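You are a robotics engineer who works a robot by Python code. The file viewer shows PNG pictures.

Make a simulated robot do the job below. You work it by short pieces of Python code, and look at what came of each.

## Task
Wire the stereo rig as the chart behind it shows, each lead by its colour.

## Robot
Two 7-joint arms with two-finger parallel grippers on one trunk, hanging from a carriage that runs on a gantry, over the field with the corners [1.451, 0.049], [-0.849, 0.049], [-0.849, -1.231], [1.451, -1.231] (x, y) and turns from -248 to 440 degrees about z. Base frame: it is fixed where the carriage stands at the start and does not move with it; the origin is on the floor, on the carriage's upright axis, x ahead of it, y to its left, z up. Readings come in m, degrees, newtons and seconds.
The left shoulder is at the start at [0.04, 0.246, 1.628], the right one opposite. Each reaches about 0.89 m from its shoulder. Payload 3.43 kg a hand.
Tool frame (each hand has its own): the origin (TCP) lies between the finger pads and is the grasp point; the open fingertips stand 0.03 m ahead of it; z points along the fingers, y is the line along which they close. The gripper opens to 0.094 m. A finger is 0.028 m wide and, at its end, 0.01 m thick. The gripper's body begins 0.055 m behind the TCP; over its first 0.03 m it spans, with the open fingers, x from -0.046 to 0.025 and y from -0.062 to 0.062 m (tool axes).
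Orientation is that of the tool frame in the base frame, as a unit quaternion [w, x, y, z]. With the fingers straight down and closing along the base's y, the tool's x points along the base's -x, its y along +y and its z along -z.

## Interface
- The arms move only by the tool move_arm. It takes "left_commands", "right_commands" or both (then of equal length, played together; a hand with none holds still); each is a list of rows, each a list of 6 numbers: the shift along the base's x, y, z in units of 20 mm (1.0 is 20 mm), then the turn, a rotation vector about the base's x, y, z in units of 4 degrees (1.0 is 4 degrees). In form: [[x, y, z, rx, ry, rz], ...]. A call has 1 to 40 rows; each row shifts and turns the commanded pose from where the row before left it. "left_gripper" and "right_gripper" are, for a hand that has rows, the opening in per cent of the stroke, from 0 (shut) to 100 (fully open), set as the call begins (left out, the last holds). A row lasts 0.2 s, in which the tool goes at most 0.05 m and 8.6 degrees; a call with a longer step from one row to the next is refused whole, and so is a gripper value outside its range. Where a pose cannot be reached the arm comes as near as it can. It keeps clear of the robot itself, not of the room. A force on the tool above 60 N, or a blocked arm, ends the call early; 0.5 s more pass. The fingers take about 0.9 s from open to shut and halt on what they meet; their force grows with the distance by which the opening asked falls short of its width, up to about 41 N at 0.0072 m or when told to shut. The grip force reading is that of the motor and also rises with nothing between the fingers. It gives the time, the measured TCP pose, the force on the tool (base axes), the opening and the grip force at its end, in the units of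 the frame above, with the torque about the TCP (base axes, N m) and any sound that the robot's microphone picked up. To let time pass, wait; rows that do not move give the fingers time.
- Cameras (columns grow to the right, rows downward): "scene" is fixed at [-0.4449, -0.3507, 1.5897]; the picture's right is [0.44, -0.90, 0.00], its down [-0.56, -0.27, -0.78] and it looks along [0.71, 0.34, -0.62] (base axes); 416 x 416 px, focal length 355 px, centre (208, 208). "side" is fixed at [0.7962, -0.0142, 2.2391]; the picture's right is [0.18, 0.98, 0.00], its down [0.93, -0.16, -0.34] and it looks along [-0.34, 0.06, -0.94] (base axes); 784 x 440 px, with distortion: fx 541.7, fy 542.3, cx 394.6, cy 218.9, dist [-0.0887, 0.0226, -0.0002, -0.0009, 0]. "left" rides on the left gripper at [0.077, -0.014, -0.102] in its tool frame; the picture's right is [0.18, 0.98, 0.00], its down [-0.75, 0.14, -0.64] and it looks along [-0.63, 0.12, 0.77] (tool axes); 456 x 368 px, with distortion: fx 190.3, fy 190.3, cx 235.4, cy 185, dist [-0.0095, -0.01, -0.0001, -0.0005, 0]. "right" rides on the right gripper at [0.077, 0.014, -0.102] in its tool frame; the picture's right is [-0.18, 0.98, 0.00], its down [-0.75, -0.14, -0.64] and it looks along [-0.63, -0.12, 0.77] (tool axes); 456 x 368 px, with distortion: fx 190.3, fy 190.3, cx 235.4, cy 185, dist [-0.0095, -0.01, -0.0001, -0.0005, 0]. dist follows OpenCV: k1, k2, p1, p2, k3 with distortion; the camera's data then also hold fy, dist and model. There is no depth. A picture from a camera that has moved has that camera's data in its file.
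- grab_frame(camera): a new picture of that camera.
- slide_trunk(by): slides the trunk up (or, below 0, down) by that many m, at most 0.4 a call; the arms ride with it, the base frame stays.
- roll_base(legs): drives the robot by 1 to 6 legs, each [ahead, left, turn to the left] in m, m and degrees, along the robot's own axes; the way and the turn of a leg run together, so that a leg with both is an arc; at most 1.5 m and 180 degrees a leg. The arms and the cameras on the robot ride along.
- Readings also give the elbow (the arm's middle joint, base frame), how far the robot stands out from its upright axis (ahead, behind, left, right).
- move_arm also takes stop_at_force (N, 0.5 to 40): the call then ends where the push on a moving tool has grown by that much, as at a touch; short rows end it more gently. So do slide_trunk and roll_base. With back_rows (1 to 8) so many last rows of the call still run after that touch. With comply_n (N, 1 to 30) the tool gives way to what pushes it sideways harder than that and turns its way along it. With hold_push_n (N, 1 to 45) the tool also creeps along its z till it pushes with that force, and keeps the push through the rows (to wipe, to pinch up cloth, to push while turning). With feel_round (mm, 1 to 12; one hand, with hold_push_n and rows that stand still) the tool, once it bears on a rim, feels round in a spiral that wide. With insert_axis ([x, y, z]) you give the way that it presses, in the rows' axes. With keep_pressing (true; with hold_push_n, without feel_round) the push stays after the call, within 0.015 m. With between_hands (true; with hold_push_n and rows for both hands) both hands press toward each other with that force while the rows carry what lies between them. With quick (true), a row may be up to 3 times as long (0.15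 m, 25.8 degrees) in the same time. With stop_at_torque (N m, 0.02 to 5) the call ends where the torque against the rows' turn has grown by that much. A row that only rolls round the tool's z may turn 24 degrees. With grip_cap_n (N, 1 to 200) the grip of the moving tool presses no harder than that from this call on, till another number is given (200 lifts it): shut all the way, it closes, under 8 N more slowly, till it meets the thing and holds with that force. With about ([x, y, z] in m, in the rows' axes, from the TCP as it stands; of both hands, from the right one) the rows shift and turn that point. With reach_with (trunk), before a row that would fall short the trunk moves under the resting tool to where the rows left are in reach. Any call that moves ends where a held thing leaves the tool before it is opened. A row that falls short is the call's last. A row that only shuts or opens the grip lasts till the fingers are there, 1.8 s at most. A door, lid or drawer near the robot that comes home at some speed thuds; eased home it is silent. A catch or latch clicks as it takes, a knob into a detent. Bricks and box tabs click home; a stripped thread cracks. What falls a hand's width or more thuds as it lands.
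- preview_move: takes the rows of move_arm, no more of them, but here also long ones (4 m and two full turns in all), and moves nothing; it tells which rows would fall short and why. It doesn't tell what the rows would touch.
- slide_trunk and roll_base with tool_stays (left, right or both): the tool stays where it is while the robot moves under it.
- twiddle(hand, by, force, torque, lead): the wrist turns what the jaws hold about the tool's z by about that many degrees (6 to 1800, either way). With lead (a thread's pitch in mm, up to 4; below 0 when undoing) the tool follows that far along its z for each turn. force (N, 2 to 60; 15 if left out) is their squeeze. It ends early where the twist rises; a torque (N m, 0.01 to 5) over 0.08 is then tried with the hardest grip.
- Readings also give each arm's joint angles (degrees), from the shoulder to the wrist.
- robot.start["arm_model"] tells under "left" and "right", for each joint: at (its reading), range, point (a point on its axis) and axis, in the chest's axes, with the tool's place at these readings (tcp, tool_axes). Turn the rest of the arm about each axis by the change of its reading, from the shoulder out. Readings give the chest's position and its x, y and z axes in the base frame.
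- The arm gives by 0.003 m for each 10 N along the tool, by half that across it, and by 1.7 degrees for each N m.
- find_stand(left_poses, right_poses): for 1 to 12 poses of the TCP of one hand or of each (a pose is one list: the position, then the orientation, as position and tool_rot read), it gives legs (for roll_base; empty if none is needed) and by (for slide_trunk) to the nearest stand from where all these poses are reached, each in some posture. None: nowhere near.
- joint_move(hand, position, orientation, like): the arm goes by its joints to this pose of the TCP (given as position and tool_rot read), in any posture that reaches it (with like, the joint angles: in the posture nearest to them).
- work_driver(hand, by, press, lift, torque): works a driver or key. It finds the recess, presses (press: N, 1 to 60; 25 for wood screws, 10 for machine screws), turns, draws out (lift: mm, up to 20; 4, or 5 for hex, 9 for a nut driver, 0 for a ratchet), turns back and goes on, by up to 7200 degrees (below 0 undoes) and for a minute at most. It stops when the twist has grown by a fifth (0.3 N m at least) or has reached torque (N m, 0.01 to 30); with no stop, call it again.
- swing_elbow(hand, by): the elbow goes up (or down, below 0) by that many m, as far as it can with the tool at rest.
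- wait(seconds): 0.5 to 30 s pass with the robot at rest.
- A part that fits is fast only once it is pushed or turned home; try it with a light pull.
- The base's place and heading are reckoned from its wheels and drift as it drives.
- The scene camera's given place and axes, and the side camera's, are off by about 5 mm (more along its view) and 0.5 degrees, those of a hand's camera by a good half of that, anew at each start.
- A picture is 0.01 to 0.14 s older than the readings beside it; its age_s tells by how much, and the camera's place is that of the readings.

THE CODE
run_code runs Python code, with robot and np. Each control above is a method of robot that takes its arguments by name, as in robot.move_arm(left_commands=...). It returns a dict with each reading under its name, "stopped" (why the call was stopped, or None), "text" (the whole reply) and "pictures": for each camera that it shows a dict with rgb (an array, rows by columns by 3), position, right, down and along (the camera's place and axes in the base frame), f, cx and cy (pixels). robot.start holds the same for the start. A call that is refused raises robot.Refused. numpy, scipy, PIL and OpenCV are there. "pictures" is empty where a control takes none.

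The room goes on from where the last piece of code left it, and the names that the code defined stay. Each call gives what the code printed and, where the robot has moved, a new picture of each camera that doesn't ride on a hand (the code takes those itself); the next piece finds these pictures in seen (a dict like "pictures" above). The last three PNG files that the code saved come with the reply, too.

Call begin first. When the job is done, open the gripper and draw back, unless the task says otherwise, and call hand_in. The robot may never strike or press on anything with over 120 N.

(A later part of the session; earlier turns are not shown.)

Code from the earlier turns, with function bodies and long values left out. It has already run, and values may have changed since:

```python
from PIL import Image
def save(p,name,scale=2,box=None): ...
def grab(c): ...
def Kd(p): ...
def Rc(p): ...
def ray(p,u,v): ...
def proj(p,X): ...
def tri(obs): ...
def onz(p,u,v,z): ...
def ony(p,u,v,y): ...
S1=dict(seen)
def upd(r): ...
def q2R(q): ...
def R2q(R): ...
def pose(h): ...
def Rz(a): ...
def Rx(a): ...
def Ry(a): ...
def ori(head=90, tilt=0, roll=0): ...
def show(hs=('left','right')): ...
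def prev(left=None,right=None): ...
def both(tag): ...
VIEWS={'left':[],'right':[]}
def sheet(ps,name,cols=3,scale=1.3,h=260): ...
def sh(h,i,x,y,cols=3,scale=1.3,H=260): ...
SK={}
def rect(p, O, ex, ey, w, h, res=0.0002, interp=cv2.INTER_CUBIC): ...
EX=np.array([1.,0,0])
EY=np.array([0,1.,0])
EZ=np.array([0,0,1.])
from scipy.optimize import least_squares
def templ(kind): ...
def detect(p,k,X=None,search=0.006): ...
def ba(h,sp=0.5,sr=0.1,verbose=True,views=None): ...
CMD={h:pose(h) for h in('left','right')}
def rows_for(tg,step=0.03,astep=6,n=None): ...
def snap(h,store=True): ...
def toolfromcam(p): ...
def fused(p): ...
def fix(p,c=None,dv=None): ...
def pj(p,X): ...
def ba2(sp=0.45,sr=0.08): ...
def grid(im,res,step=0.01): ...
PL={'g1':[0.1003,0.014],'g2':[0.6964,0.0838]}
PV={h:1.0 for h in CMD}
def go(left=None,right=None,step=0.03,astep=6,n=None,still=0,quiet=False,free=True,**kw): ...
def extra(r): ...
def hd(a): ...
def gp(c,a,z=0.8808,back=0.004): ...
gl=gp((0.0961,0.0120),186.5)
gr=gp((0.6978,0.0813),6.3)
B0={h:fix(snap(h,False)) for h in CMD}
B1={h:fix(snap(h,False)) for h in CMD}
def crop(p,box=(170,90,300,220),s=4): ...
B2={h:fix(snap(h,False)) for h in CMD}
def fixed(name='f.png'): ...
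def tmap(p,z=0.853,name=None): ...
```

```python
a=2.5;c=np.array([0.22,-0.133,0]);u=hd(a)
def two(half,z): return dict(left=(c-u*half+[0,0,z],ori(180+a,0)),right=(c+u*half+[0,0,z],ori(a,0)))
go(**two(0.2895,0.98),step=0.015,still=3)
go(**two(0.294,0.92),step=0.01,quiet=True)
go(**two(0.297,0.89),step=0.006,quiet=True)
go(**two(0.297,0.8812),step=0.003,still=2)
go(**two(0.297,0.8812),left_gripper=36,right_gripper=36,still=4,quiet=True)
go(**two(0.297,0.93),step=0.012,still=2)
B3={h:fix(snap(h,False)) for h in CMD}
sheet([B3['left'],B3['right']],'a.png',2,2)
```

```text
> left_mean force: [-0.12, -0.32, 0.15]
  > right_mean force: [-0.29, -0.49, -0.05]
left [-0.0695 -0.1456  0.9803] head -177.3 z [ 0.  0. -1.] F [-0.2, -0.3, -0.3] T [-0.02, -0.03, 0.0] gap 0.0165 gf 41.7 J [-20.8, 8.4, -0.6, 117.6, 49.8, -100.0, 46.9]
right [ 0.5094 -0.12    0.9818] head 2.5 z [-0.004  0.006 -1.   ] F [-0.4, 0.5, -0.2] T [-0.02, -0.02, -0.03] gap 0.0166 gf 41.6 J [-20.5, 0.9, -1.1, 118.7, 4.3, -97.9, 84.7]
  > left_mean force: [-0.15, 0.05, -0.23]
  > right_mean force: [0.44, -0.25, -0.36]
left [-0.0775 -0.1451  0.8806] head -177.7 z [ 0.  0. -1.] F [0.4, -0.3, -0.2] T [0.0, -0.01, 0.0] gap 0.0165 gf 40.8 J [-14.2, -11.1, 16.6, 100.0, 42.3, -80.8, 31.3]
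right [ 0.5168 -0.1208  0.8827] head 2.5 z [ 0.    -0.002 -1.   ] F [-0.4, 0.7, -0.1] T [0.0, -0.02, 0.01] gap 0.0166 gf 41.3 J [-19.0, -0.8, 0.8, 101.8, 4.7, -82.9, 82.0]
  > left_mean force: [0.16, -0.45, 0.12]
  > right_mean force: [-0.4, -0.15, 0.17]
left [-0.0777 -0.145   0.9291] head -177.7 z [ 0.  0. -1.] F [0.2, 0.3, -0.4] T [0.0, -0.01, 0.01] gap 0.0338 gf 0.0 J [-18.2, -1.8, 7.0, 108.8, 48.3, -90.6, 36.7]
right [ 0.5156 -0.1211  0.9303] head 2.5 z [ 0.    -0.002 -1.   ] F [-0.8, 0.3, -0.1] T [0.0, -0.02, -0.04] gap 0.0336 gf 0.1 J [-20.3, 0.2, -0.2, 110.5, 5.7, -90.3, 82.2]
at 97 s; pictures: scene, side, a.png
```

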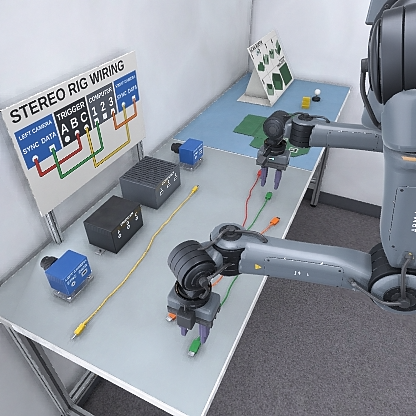

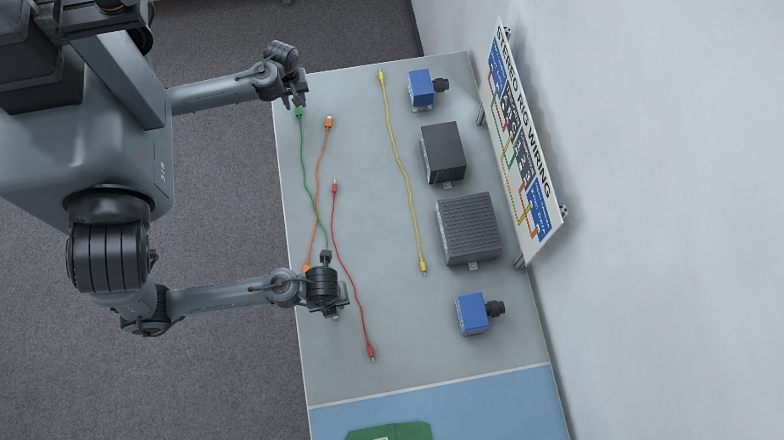

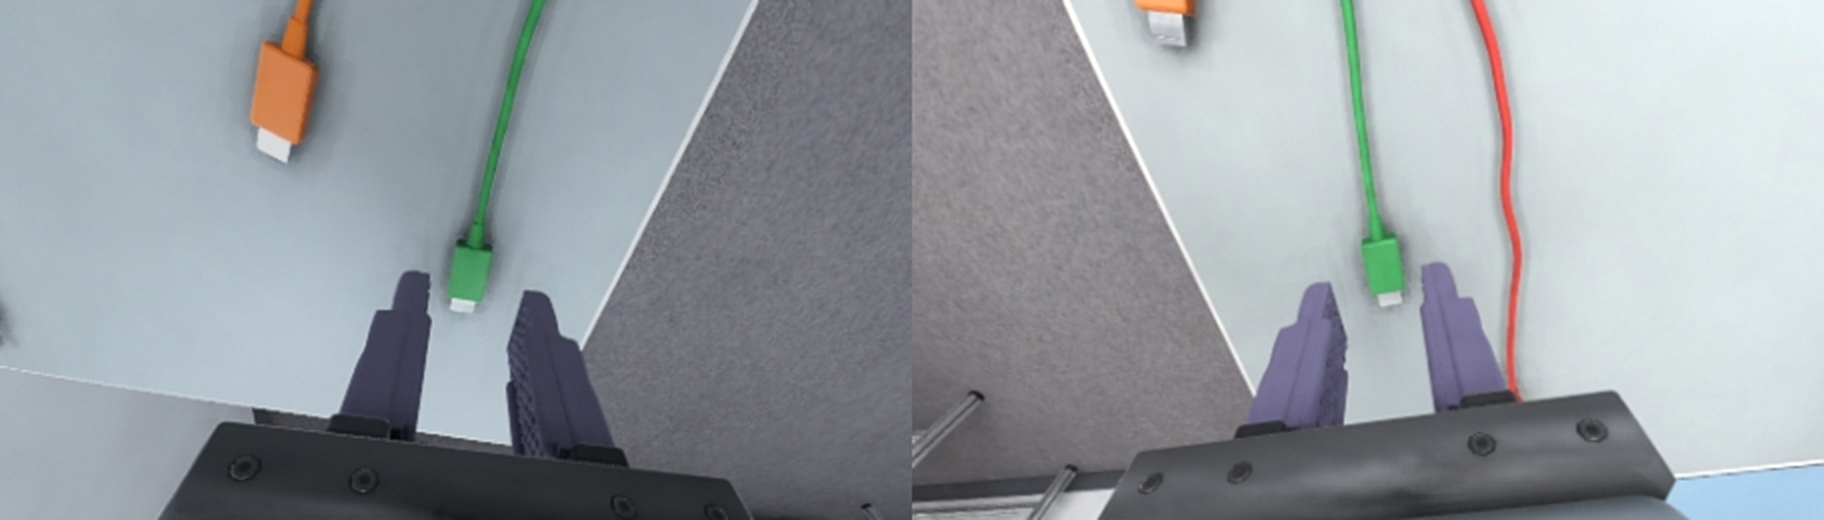

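```python
p=B3['left'];tp,tR=p['T']
for uv in[(218/2,423/2),(725/2,478/2),(160/2,535/2),(780/2,578/2),(135/2,565/2),(800/2,600/2),(47/2,735/2),(852/2,735/2)]:
    o,r_=ray(p,*uv);o=(o-tp)@tR;r_=r_@tR
    print(uv,'at z=-0.055',(o+r_*(-0.055-o[2])/r_[2]).round(4),'at x=0.025',(o+r_*(0.025-o[0])/r_[0]).round(4))
im1=grid(rect(fix(VIEWS['right'][4]),[0.47,0.187,0.9],EX,EZ,0.4,0.13,0.00025),0.00025)
im2=grid(rect(fix(VIEWS['left'][8]),[0.06,0.187,0.9],EX,EZ,0.4,0.13,0.00025),0.00025)
save(np.vstack([im1,im2]),'a.png',1)
```

```text
(109.0, 211.5) at z=-0.055 [ 0.0213 -0.0473 -0.055 ] at x=0.025 [ 0.025  -0.0451 -0.0579]
(362.5, 239.0) at z=-0.055 [ 0.0224  0.0488 -0.055 ] at x=0.025 [ 0.025   0.0459 -0.0571]
(80.0, 267.5) at z=-0.055 [-0.0248 -0.0719 -0.055 ] at x=0.025 [ 0.025  -0.0433 -0.0764]
(390.0, 289.0) at z=-0.055 [-0.0206  0.0965 -0.055 ] at x=0.025 [ 0.025   0.0455 -0.0754]
(67.5, 282.5) at z=-0.055 [-0.0456 -0.0854 -0.055 ] at x=0.025 [ 0.025  -0.0441 -0.0802]
(400.0, 300.0) at z=-0.055 [-0.0359  0.1166 -0.055 ] at x=0.025 [ 0.025   0.047  -0.0786]
(23.5, 367.5) at z=-0.055 [-0.8224 -0.5275 -0.055 ] at x=0.025 [ 0.025  -0.0433 -0.0964]
(426.0, 367.5) at z=-0.055 [-0.4703  0.5824 -0.055 ] at x=0.025 [ 0.025   0.044  -0.0948]
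at 97 s; pictures: a.png
```

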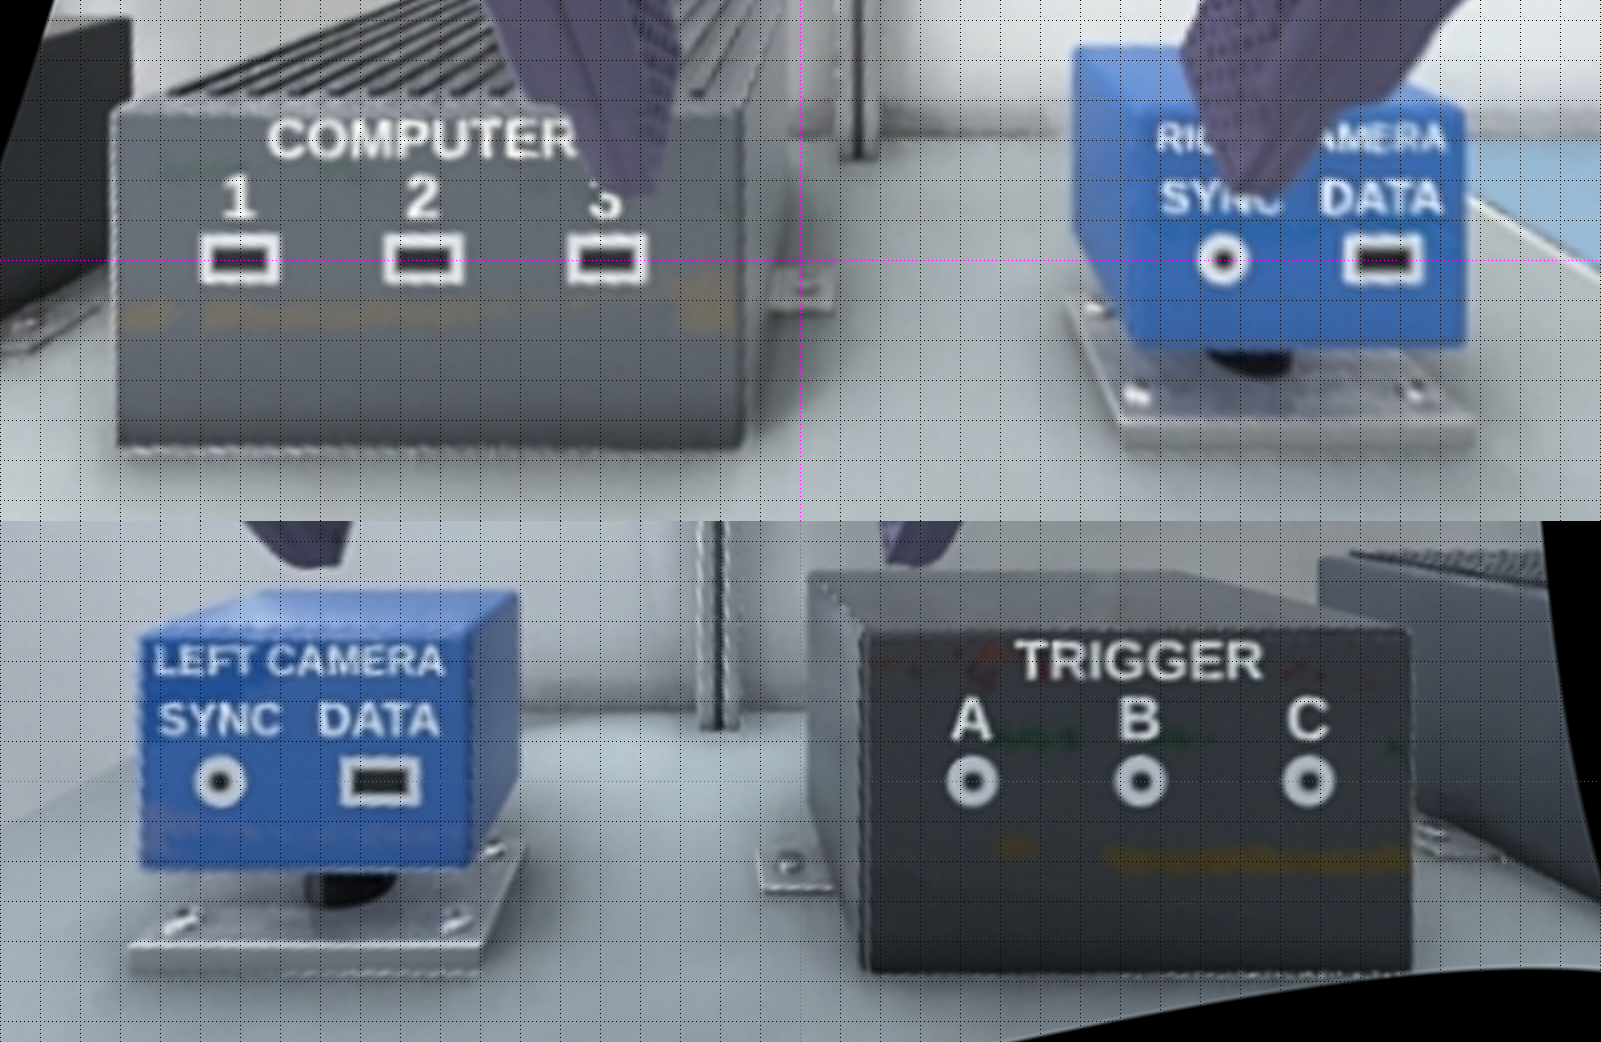

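```python
go(left=([-0.10,-0.05,0.985],None),right=([0.49,-0.03,0.985],None),quiet=True)
go(left=([-0.19,0.113,0.975],ori(180,0)),right=([0.48,0.118,0.975],ori(0,0)),still=2)
A1={h:fix(snap(h,False)) for h in CMD}
go(left=([-0.158,0.114,0.915],ori(180,0)),right=([0.44,0.123,0.915],ori(0,0)),step=0.01,still=2,stop_at_force=5)
A2={h:fix(snap(h,False)) for h in CMD}
PL.update(y1=[-0.160,0.115],y2=[0.445,0.126])
def pviews(As,ks,z,name='a.png'):
    ims=[[grid(rect(A[h],list(PL[k])+[z],EX,EY,0.08,0.05,0.0002),0.0002) for A in As] for h,k in zip(('left','right'),ks)]
    save(np.vstack([np.hstack(r) for r in ims]),name,2)
pviews((A1,A2),('y1','y2'),0.8555)
```

```text
> left_mean force: [-0.12, 0.19, -0.5]
  > right_mean force: [0.03, -0.11, 0.18]
left [-0.1907  0.1123  0.9754] head 179.9 z [-0.004  0.    -1.   ] F [-0.4, -1.0, 0.3] T [0.03, 0.01, -0.02] gap 0.0338 gf 0.1 J [29.4, 8.5, 15.6, 58.5, 34.0, -88.7, 38.0]
right [0.4788 0.1184 0.9767] head -0.1 z [ 0.002 -0.    -1.   ] F [0.2, 0.1, -0.1] T [0.03, 0.01, 0.03] gap 0.0336 gf 0.0 J [21.0, -1.2, -4.2, 72.8, 5.3, -93.9, 89.3]
  > left_mean force: [0.24, 0.18, -0.55]
  > right_mean force: [-0.36, -0.17, -0.07]
left [-0.157   0.115   0.9132] head 179.9 z [-0.004  0.    -1.   ] F [0.1, 0.1, 0.8] T [-0.01, -0.01, 0.0] gap 0.0338 gf 0.1 J [31.1, 4.3, 19.5, 48.3, 30.9, -77.1, 40.5]
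right [0.439  0.1242 0.9163] head -0.1 z [ 0.002 -0.    -1.   ] F [-0.4, 0.0, 0.0] T [-0.01, -0.02, -0.02] gap 0.0336 gf 0.1 J [24.1, -4.1, -7.1, 58.2, 7.1, -82.6, 91.4]
at 104 s; pictures: scene, side, a.png
```

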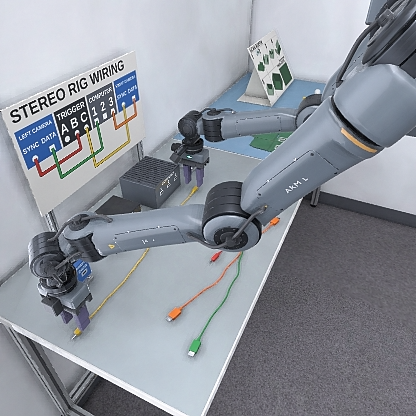

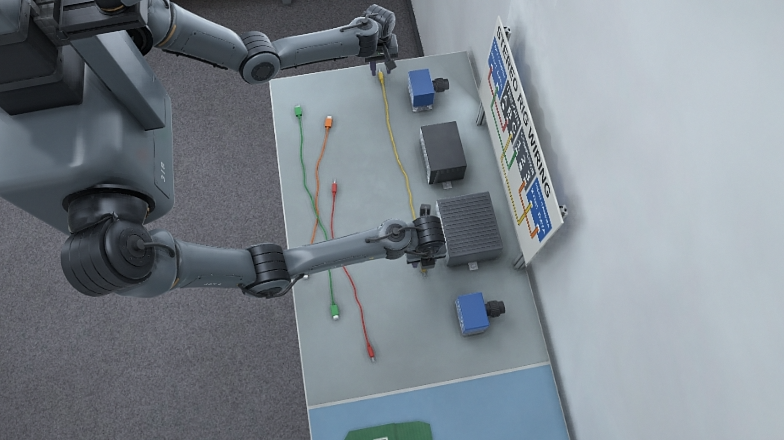

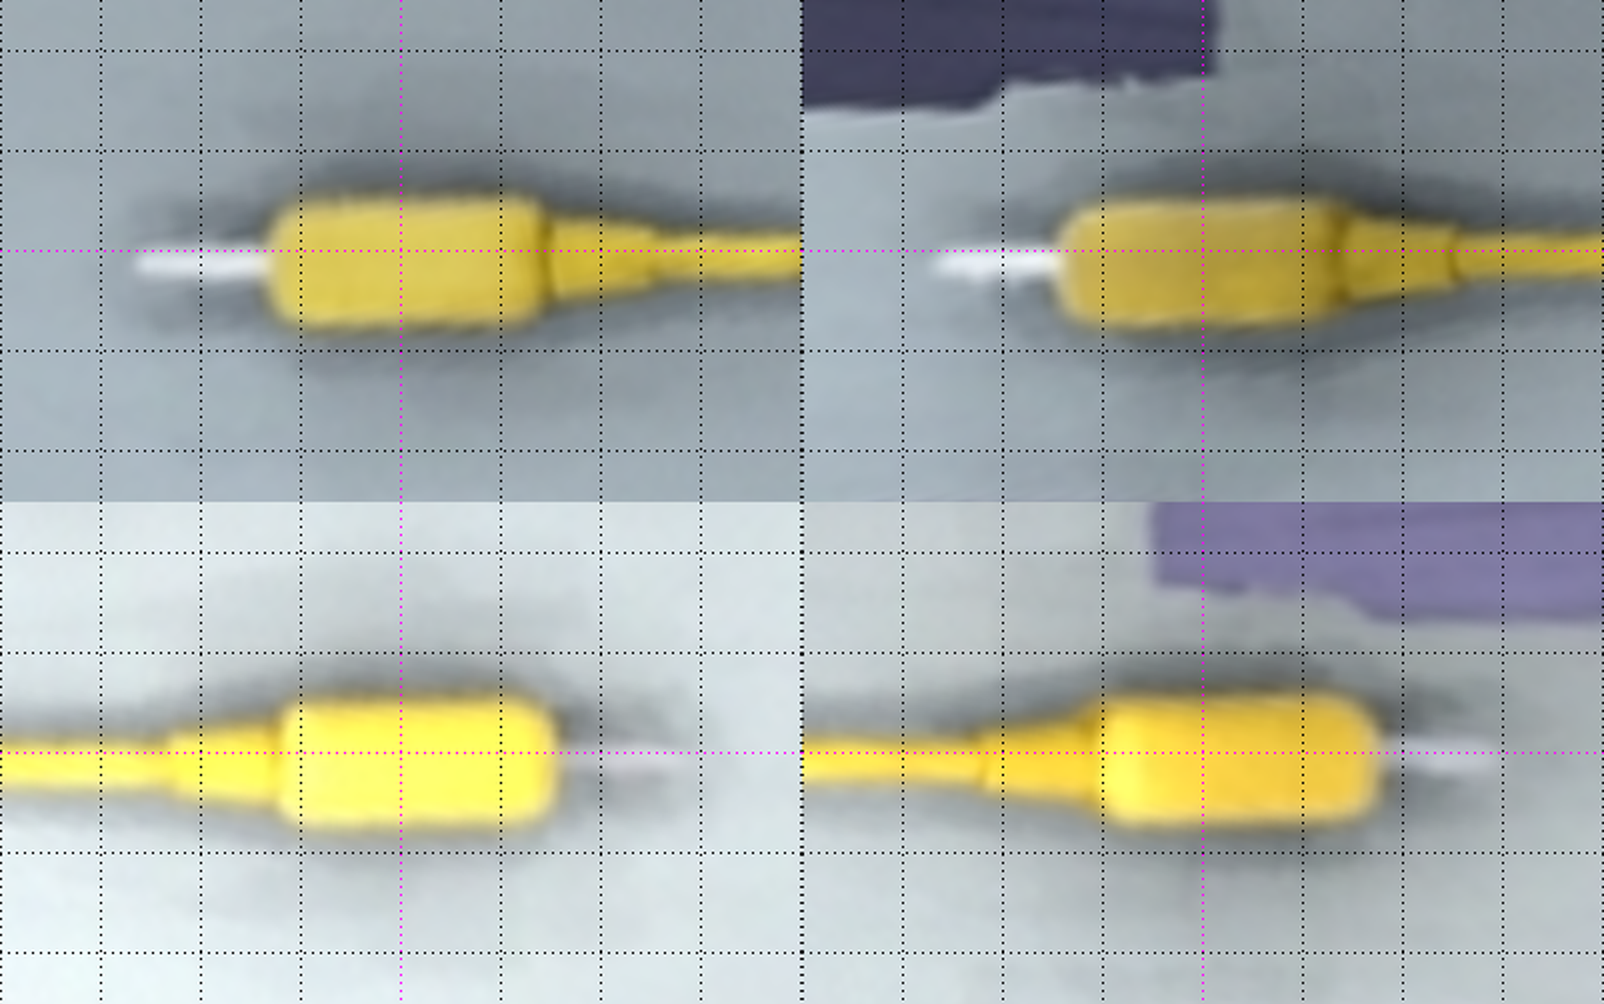

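```python
def pick(gl,gr,op=32):
    go(left=(gl[0]+[0,0,0.014],gl[1]),right=(gr[0]+[0,0,0.014],gr[1]),left_gripper=op,right_gripper=op,step=0.005,still=3,quiet=True)
    go(left=gl,right=gr,step=0.002,still=2,stop_at_force=8)
    B0={h:fix(snap(h,False)) for h in CMD}
    go(left=gl,right=gr,left_gripper=0,right_gripper=0,still=6)
    B1={h:fix(snap(h,False)) for h in CMD}
    return B0,B1
gl=gp((-0.1592,0.1138),180.6);gr=gp((0.4463,0.1251),0.6)
B0,B1=pick(gl,gr)
def tview(p,zt,w=0.08,h=0.04):
    # top view in tool axes of the plane zt below the TCP; picture right = plug's way
    tp,tR=p['T'];return grid(rect(p,tp+tR@[-0.01,0,zt],-tR[:,0],tR[:,1],w,h,0.0002),0.0002)
save(np.vstack([np.hstack([tview(B[h],0.0248) for B in(B0,B1)]) for h in CMD]),'a.png',2)
```

```text
> left_mean force: [0.43, -0.05, -0.24]
  > right_mean force: [0.21, -0.07, -0.24]
left [-0.1544  0.1138  0.8809] head -179.7 z [-0.004 -0.    -1.   ] F [0.2, 0.6, -0.1] T [0.02, 0.01, 0.02] gap 0.0294 gf 0.0 J [33.4, 4.3, 22.7, 39.5, 27.3, -69.8, 43.0]
right [0.4419 0.1254 0.881 ] head 0.5 z [ 0.004 -0.002 -1.   ] F [-0.1, 0.2, 0.0] T [0.0, 0.0, -0.01] gap 0.0297 gf 0.1 J [26.6, -4.5, -5.7, 48.9, 6.3, -75.7, 90.7]
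  > left_mean force: [-0.17, -0.24, 0.07]
  > right_mean force: [0.05, -0.09, -0.15]
left [-0.1551  0.1122  0.8808] head -179.1 z [-0.004  0.002 -1.   ] F [0.6, -0.5, -0.2] T [0.0, 0.04, 0.0] gap 0.0106 gf 41.2 J [33.4, 4.3, 22.9, 39.5, 27.5, -69.8, 43.2]
right [0.4419 0.1254 0.8809] head 0.5 z [ 0.004 -0.002 -1.   ] F [-0.3, 0.2, -0.5] T [-0.04, 0.0, 0.0] gap 0.0106 gf 41.6 J [26.5, -4.5, -5.7, 48.9, 6.3, -75.7, 90.7]
at 110 s; pictures: scene, side, a.png
```

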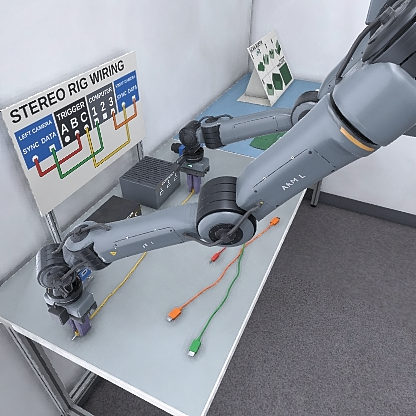

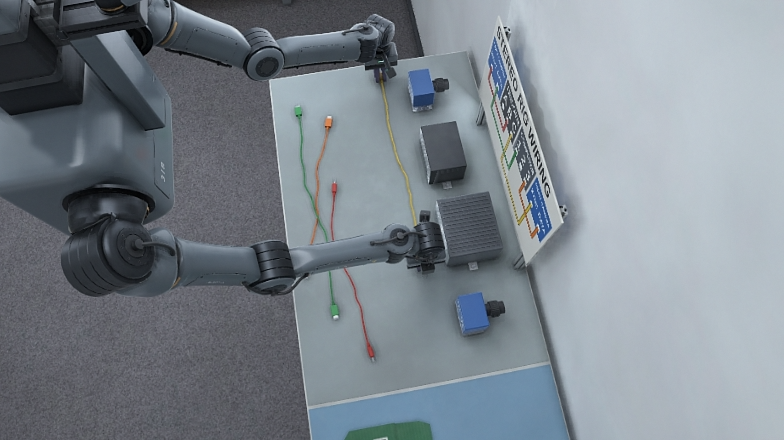

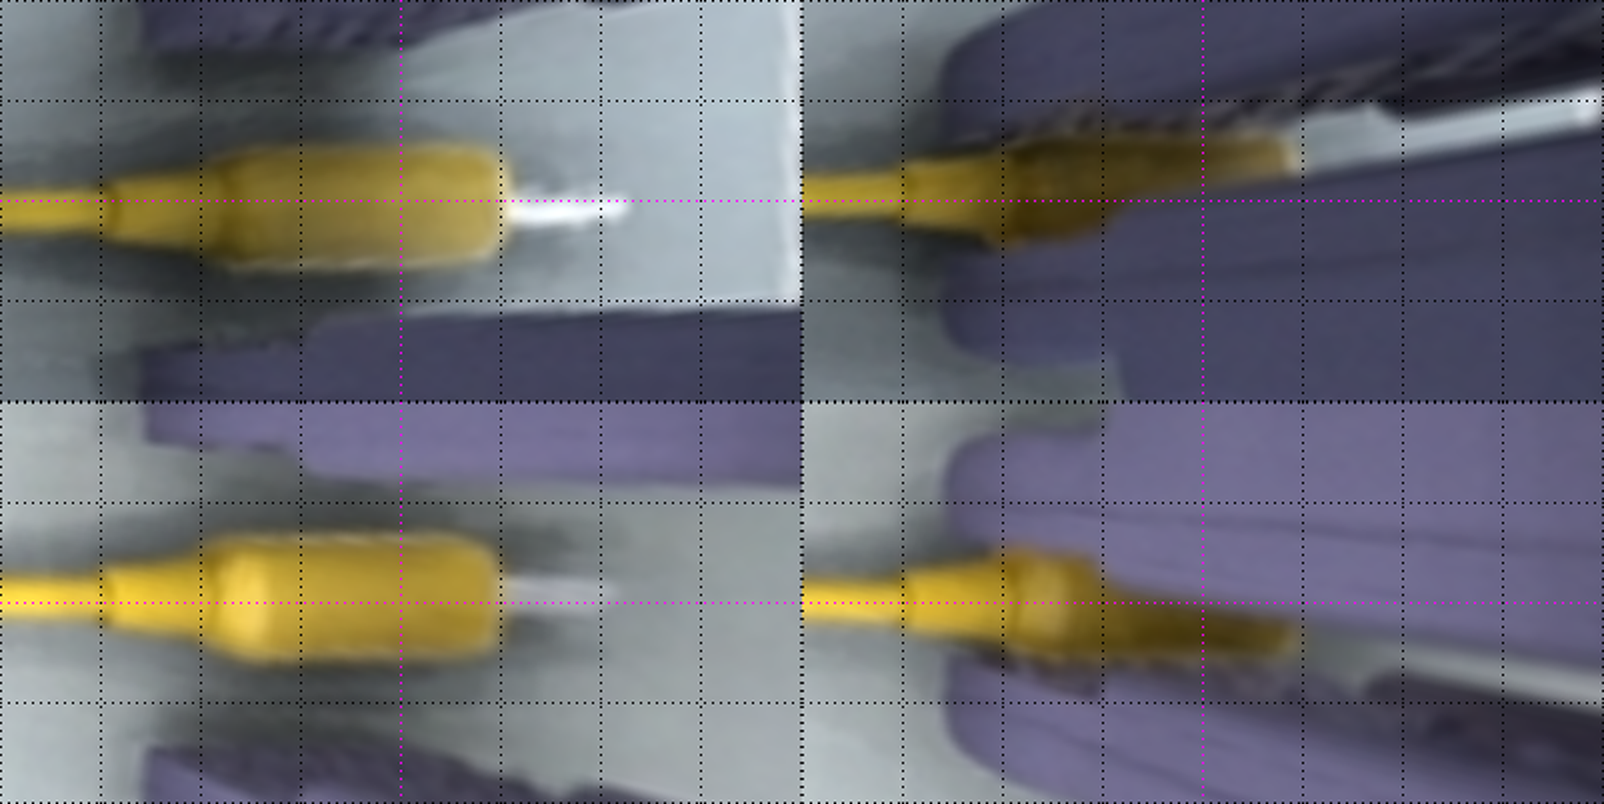

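```python
YB1=B1
go(left=(gl[0]+[0.006,-0.004,0.04],None),right=(gr[0]+[-0.006,-0.004,0.04],None),step=0.008,quiet=True)
go(left=(gl[0]+[0.010,-0.04,0.10],ori(180)),right=(gr[0]+[-0.010,-0.05,0.10],ori(0)),step=0.012,quiet=True)
cx=(SK['C'][0]+SK['RS'][0])/2
go(left=([cx-0.289,-0.015,0.98],ori(180)),right=([cx+0.289,-0.015,0.98],ori(0)),step=0.015,still=3)
B2={h:fix(snap(h,False)) for h in CMD}
save(np.vstack([np.hstack([tview(B[h],0.0248) for B in(B1,B2)]) for h in CMD]),'a.png',1.5)
def arcposes(xl,xr,S,y0,yend,z,n=9):
    out=[];cx=(xl+xr)/2
    for th in np.linspace(0,90,n+1)[1:]:
        t=np.radians(th);ch=S-(S-(xr-xl))*(1-np.sin(t)/t)/(1-2/np.pi)
        ey=y0+(yend-0.02-y0)*((1-np.cos(t))/t)/(2/np.pi)
        out.append(dict(left=(np.array([cx-ch/2,ey,z])+0.02*hd(180-th),ori(180-th)),right=(np.array([cx+ch/2,ey,z])+0.02*hd(th),ori(th))))
    return out
def path_rows(wps,step=0.012,astep=4):
    keep=dict(CMD);rows={}
    for w in wps:
        a=rows_for(w,step,astep)
        for k in a: rows.setdefault(k,[]).extend(a[k])
        for h in w: CMD[h]=(np.array(w[h][0],float),w[h][1])
    end=dict(CMD);CMD.update(keep);return rows,end
def follow(wps,step=0.012,astep=4,**kw):
    rows,end=path_rows(wps,step,astep)
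    r=upd(robot.move_arm(**rows,**kw))
    for h in wps[0]:
        mp,mR=pose(h)
        if r['stopped'] or np.linalg.norm(mp-end[h][0])>0.006: print('resync',h,r['stopped']);CMD[h]=(mp,mR);PV[h]=1
        else: CMD[h]=end[h]
    extra(r);show();return r
W=[dict(left=([cx-0.291,-0.015,0.93],ori(180)),right=([cx+0.291,-0.015,0.93],ori(0)))]+arcposes(SK['C'][0],SK['RS'][0],0.542,-0.015,0.13,0.93)
rows,_=path_rows(W);print(len(rows['left_commands']),robot.preview_move(**rows)['text'])
```

```text
> left_mean force: [0.37, -0.04, 0.37]
  > right_mean force: [-0.01, -0.22, -0.18]
left [ 0.0932 -0.0155  0.9798] head 179.9 z [ 0.     0.002 -1.   ] F [0.2, -0.3, -1.1] T [0.01, 0.01, 0.02] gap 0.0106 gf 41.6 J [5.9, 8.5, -30.1, 96.8, 54.0, -102.8, 66.3]
right [ 0.6698 -0.0145  0.9811] head -0.0 z [ 0.004  0.    -1.   ] F [-0.8, 1.1, 0.2] T [-0.02, 0.02, -0.02] gap 0.0106 gf 40.5 J [2.8, 1.2, 23.1, 96.6, -0.5, -99.6, 67.5]
32 every row is in reach
at 118 s; pictures: scene, side, a.png
```

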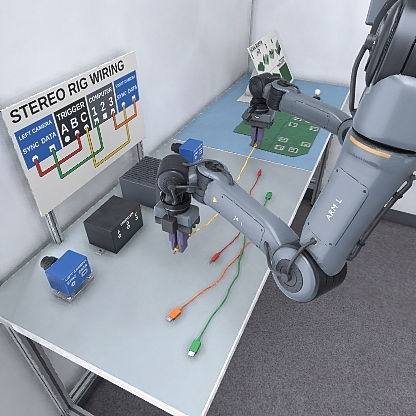

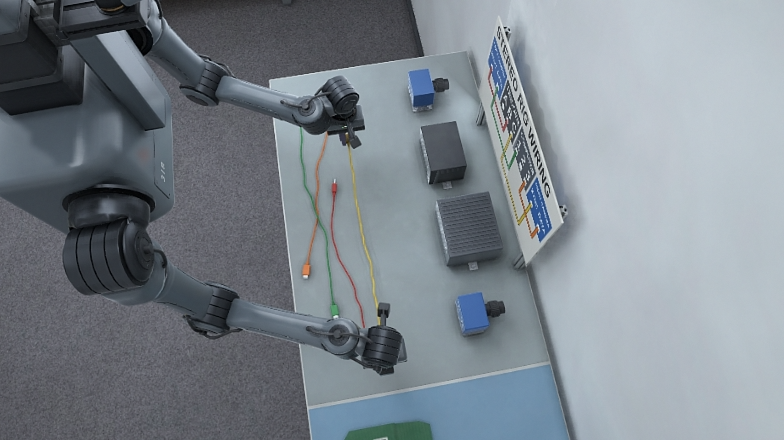

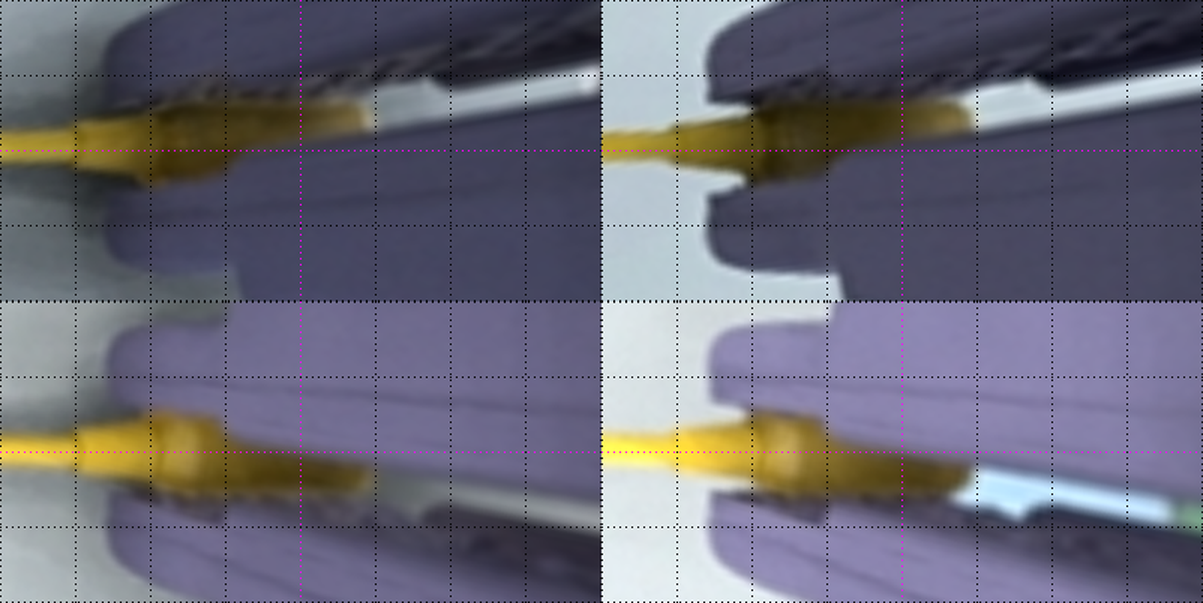

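```python
follow(W)
upd(robot.wait(seconds=0.5))
B3={h:fix(snap(h,False)) for h in CMD}
save(np.vstack([np.hstack([tview(B[h],0.0248) for B in(B1,B3)]) for h in CMD]),'a.png',1.5)
sheet([B3['left'],B3['right']],'b.png',2,2)
fixed();
```

```text
left [0.1878 0.1305 0.9298] head 90.3 z [ 0.001 -0.004 -1.   ] F [-0.2, -0.1, 0.1] T [-0.03, 0.0, 0.0] gap 0.0106 gf 40.8 J [29.1, -9.8, -15.7, 51.3, 4.6, -82.0, 13.9]
right [0.5733 0.1282 0.9314] head 89.7 z [-0.    -0.006 -1.   ] F [0.0, -0.1, -0.2] T [0.02, 0.01, 0.01] gap 0.0106 gf 40.9 J [26.5, 7.3, 6.5, 56.7, -31.4, -83.1, 22.4]
at 125 s; pictures: scene, side, a.png, b.png, f.png
```

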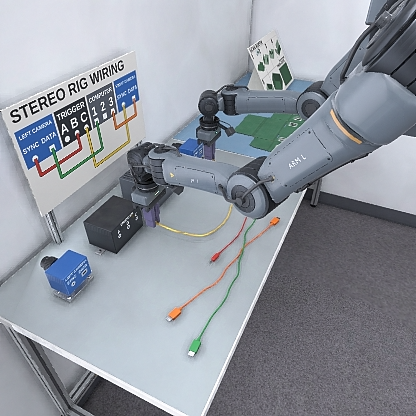

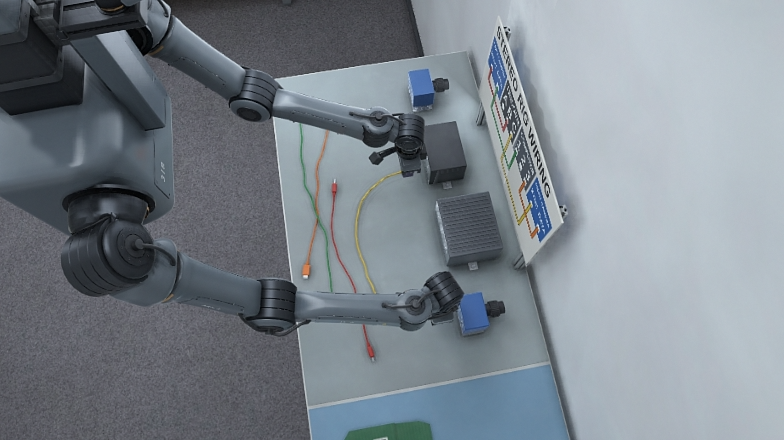

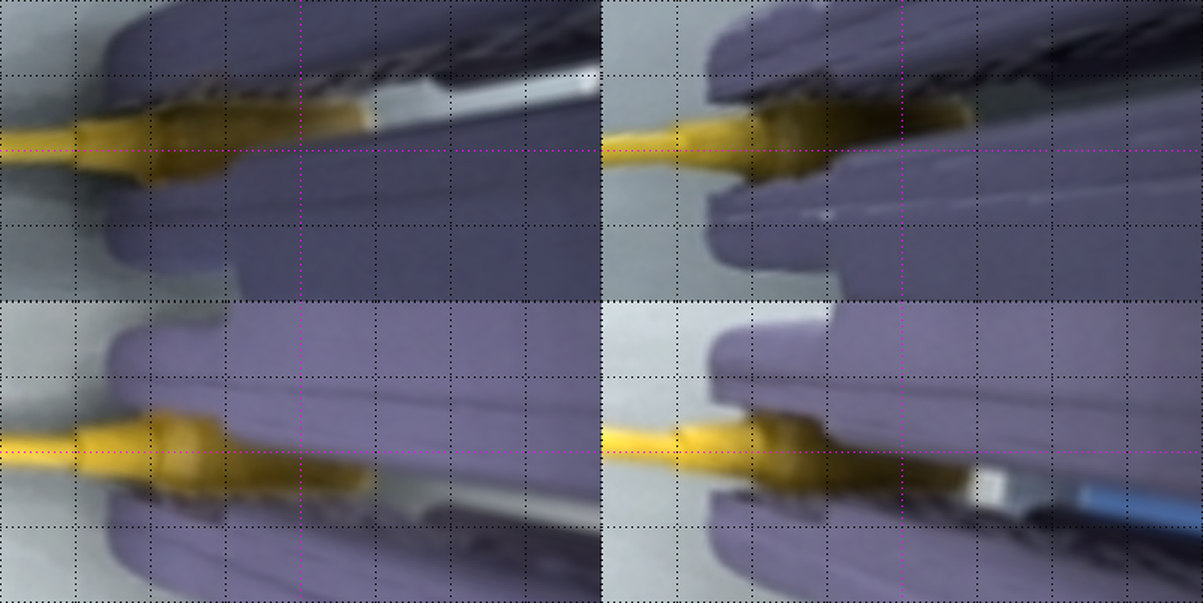

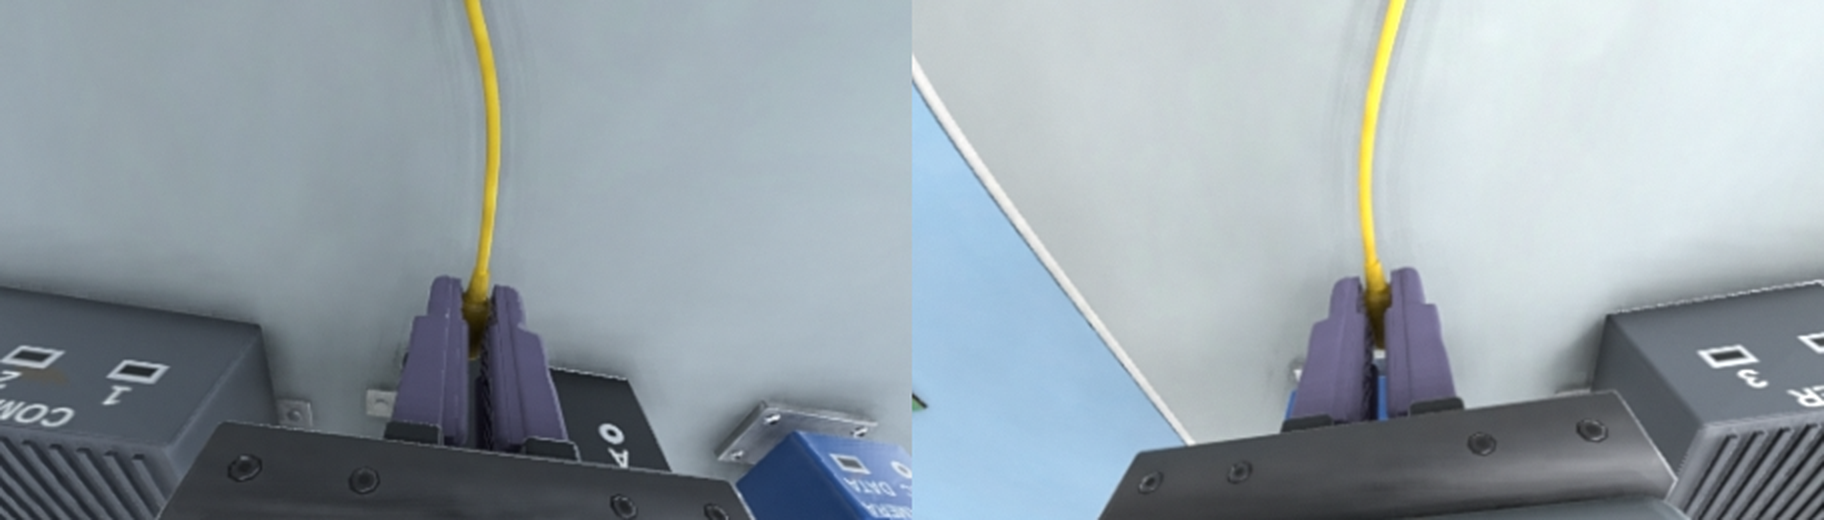

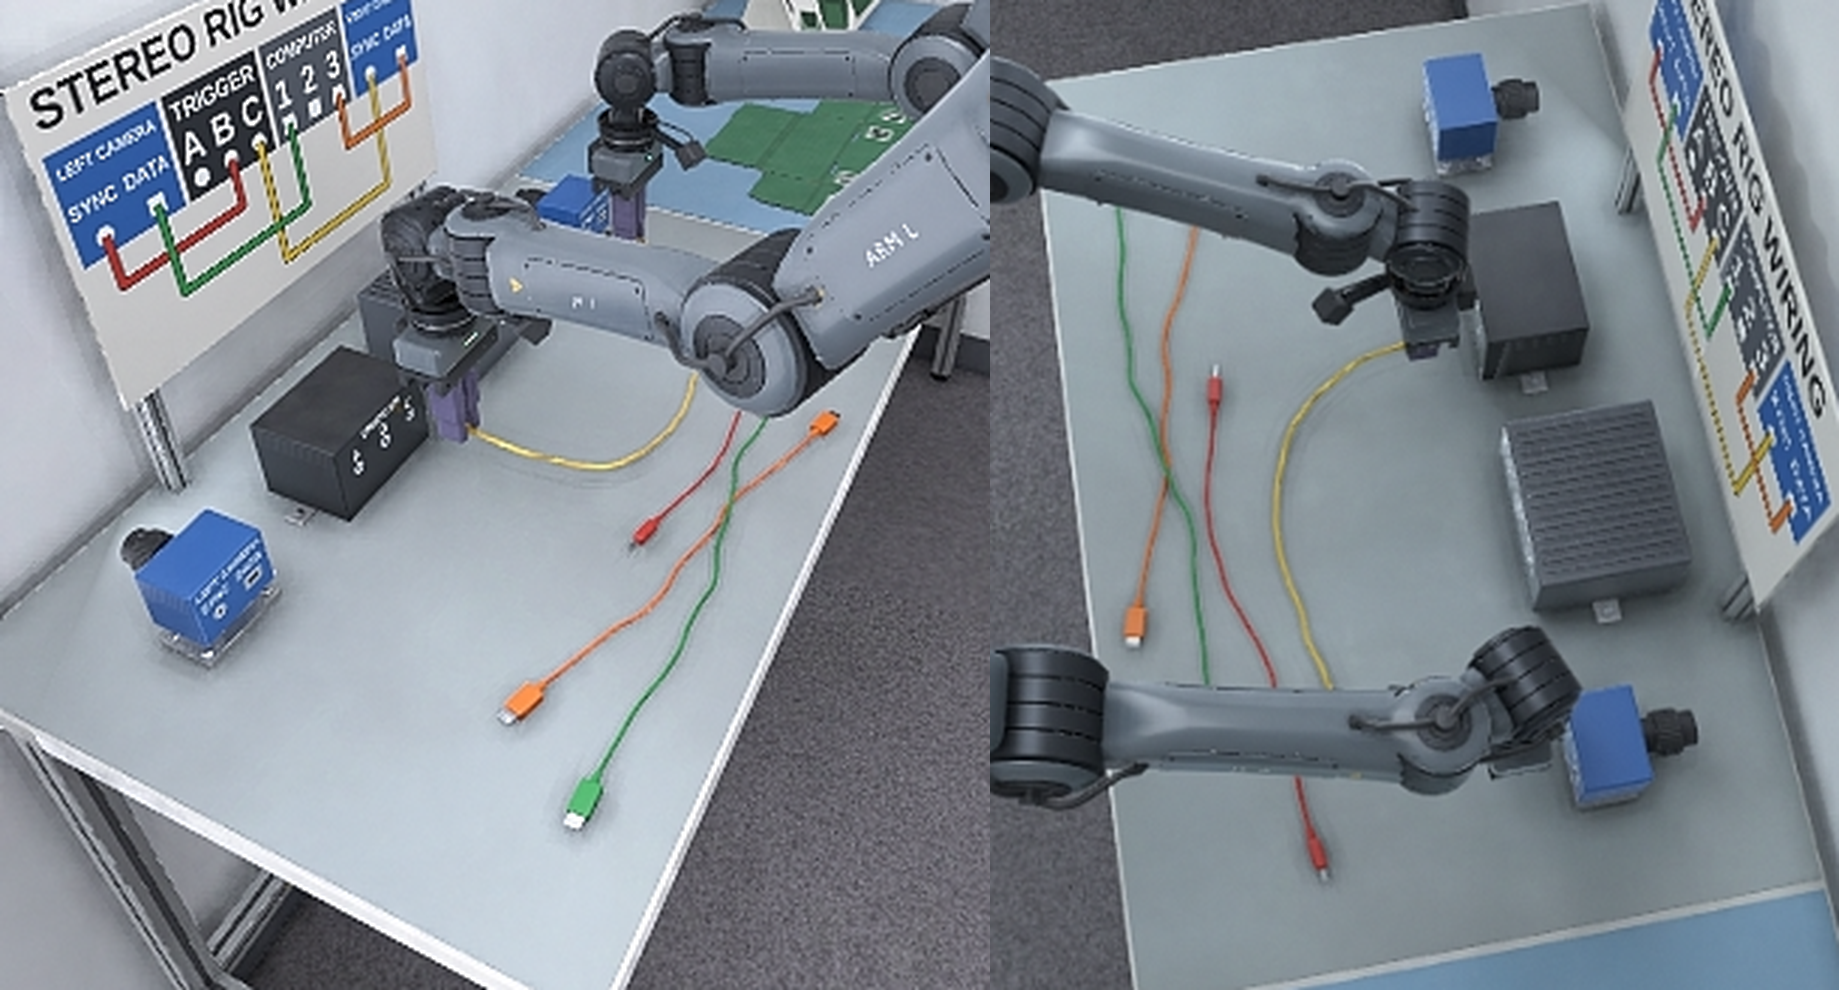

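```python
r=upd(robot.slide_trunk(by=-0.06,tool_stays='both'));extra(r);show()
for h in CMD: PV[h]=max(PV[h],0.5)
def where(h,tip,verbose=True,usecmd=True):
    p=snap(h,False)
    if not usecmd: p.pop('cp')
    q=fix(p);O=[]
    for k in SK:
        if np.linalg.norm(SK[k]-q['position'])>0.33: continue
        d=detect(q,k)
        if d and d[1]>0.86: O.append((k,d[0],d[1]))
    def f(dv):
        c=fix(p,None,dv)
        e=[(pj(c,SK[k])[0]-uv)/0.2 for k,uv,_ in O]
        return np.r_[np.ravel(e),dv[:3]/0.55,dv[3:]/0.08]
    s=least_squares(f,np.zeros(6));c=fix(p,None,s.x);tp,tR=c['T']
    X=tp+tR@tip
    if verbose: print(h,[(k,round(s_,2)) for k,_,s_ in O],'dv',s.x.round(2),'tip',X,'tip by cmd',CMD[h][0]+CMD[h][1]@tip,'axis',(-tR[:,0]).round(4),'side',tR[:,1].round(4))
    return X,c
TIP={'left':np.array([-0.0318,0.0004,0.0248]),'right':np.array([-0.0315,0.0002,0.0248])}
TG={'left':'C','right':'RS'}
def pre(h,gap): return (SK[TG[h]]-[0,gap,0]-ori(90)@TIP[h],ori(90))
go(left=pre('left',0.015),right=pre('right',0.015),step=0.004,still=3)
for h in CMD: X,_=where(h,TIP[h]);print('   off',(X-SK[TG[h]])*1e3)
go(left=pre('left',0.005),right=pre('right',0.005),step=0.004,still=3)
for h in CMD: X,_=where(h,TIP[h]);print('   off',(X-SK[TG[h]])*1e3)
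```

```text
left [0.1879 0.129  0.9307] head 90.4 z [ 0.001 -0.004 -1.   ] F [0.5, -0.2, 0.7] T [-0.02, 0.0, 0.0] gap 0.0106 gf 41.2 J [27.4, -8.8, -16.7, 63.4, 4.6, -92.3, 14.4]
right [0.5741 0.1291 0.9321] head 89.7 z [-0.    -0.006 -1.   ] F [0.0, 0.4, -0.8] T [0.01, 0.01, 0.01] gap 0.0106 gf 41.1 J [26.2, 3.8, 13.9, 67.1, -38.4, -94.5, 24.7]
  > left_mean force: [0.14, 0.27, -0.05]
  > right_mean force: [-0.18, -0.01, -0.19]
left [0.1883 0.1412 0.9247] head 90.4 z [ 0.001 -0.004 -1.   ] F [0.0, 0.5, 0.1] T [-0.02, 0.04, 0.02] gap 0.0106 gf 41.2 J [29.7, -9.5, -15.9, 58.9, 4.4, -90.1, 14.3]
right [0.5742 0.1392 0.9266] head 89.7 z [-0.    -0.006 -1.   ] F [0.1, -0.2, -0.1] T [0.02, 0.04, 0.02] gap 0.0106 gf 40.9 J [28.1, 5.0, 11.9, 63.0, -37.1, -92.1, 24.7]
left [('LD', 0.93), ('A', 0.98), ('1', 0.97)] dv [ 0.65 -0.23 -0.43 -0.01  0.07 -0.02] tip [0.1885 0.1721 0.899 ] tip by cmd [0.1875 0.1724 0.8996] axis [-0.0046  1.     -0.0035] side [-1.     -0.0046 -0.0001]
   off [  1.0879 -14.957   -0.4881]
right [('3', 0.96)] dv [-0.02  0.3   0.3   0.01  0.02 -0.02] tip [0.5743 0.171  0.9015] tip by cmd [0.575  0.1712 0.9006] axis [ 0.0049  1.     -0.0031] side [-1.      0.0049  0.0002]
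   off [ -1.1012 -15.6061   1.4372]
  > left_mean force: [-0.1, 0.03, -0.49]
  > right_mean force: [0.2, 0.28, -0.26]
left [0.1879 0.1489 0.9232] head 90.4 z [ 0.001 -0.004 -1.   ] F [-1.0, -0.2, 0.4] T [0.02, 0.0, -0.01] gap 0.0106 gf 40.5 J [31.7, -9.8, -15.1, 55.7, 4.1, -88.8, 14.0]
right [0.5742 0.15   0.9252] head 90.0 z [-0.004  0.001 -1.   ] F [0.6, -0.2, -1.1] T [0.0, -0.01, -0.03] gap 0.0106 gf 40.9 J [30.0, 5.7, 10.6, 59.9, -36.2, -90.3, 24.2]
left [('A', 0.98), ('1', 0.97)] dv [ 0.71  0.09 -0.29 -0.    0.   -0.04] tip [0.1876 0.1816 0.8983] tip by cmd [0.1874 0.1817 0.8992] axis [-0.0039  1.     -0.003 ] side [-1.     -0.0039 -0.0006]
   off [ 0.2084 -5.4726 -1.2674]
right [('3', 0.96)] dv [-0.39 -0.12  0.31  0.    0.02  0.01] tip [0.574  0.1816 0.9006] tip by cmd [0.575  0.1816 0.9002] axis [-0.0001  1.      0.0017] side [-1.     -0.0001  0.0041]
   off [-1.4121 -4.9812  0.5283]
at 129 s; pictures: scene, side
```

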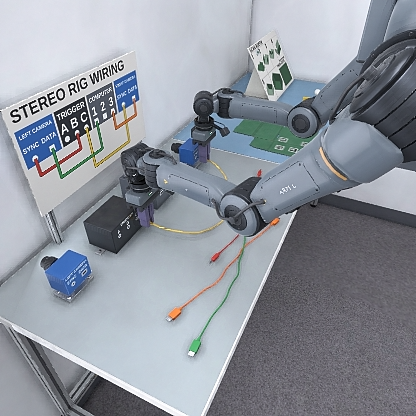

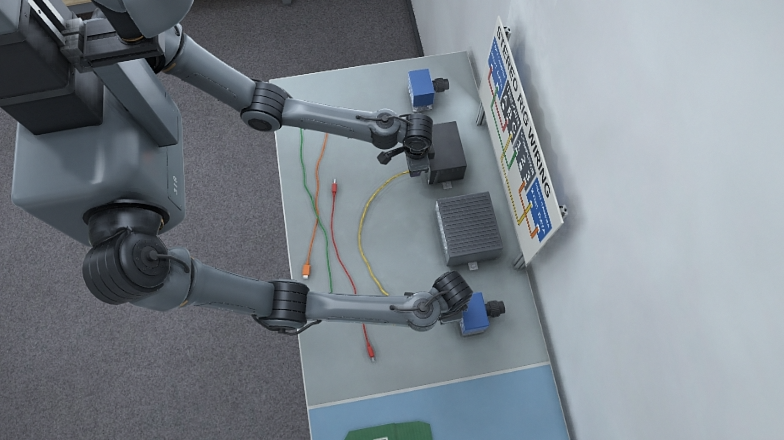

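```python
def rel(h,d,**kw): return go(**{h:(CMD[h][0]+np.array(d)*1e-3,None)},**kw)
def align(h,tol=0.45,it=4):
    for i in range(it):
        X,c=where(h,TIP[h],False);e=(X-SK[TG[h]])*1e3;print('  ',h,'off',e.round(2))
        if np.hypot(e[0],e[2])<tol or i==it-1: return e
        rel(h,[-e[0]*0.8,0,-e[2]*0.8],still=3,quiet=True,free=False)
align('left')
r=rel('left',[0,12,0],step=0.001,stop_at_force=5,free=False)
r=upd(robot.wait(seconds=0.5));extra(r)
X,_=where('left',TIP['left'],usecmd=False);print('off',(X-SK['C'])*1e3)
```

```text
left off [ 0.21 -5.48 -1.26]
   left off [ 0.03 -5.68 -1.25]
   left off [ 0.02 -5.74  0.55]
   left off [ 0.07 -5.69  0.62]
STOPPED stopped in row 13 (left hand): the force on the tool changed by as much as was asked; the commanded pose now lies on the row's line, as far along as the tool got
left [0.1887 0.1612 0.9248] head 90.4 z [ 0.    -0.003 -1.   ] F [1.2, 1.6, -1.0] T [0.05, -0.03, 0.03] gap 0.0106 gf 41.2 J [34.1, -10.3, -14.4, 52.0, 3.9, -87.6, 13.9]
  > left_mean force: [-0.26, 2.02, -0.99]
  > right_mean force: [-0.17, 0.25, -0.4]
left [('A', 0.98), ('1', 0.97)] dv [ 0.26 -0.3   0.18 -0.    0.02 -0.05] tip [0.1878 0.193  0.9   ] tip by cmd [0.1872 0.193  0.9008] axis [-0.0053  1.     -0.0024] side [-1.     -0.0053  0.0001]
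off [0.3611 5.8592 0.4839]
at 136 s; pictures: scene, side
```

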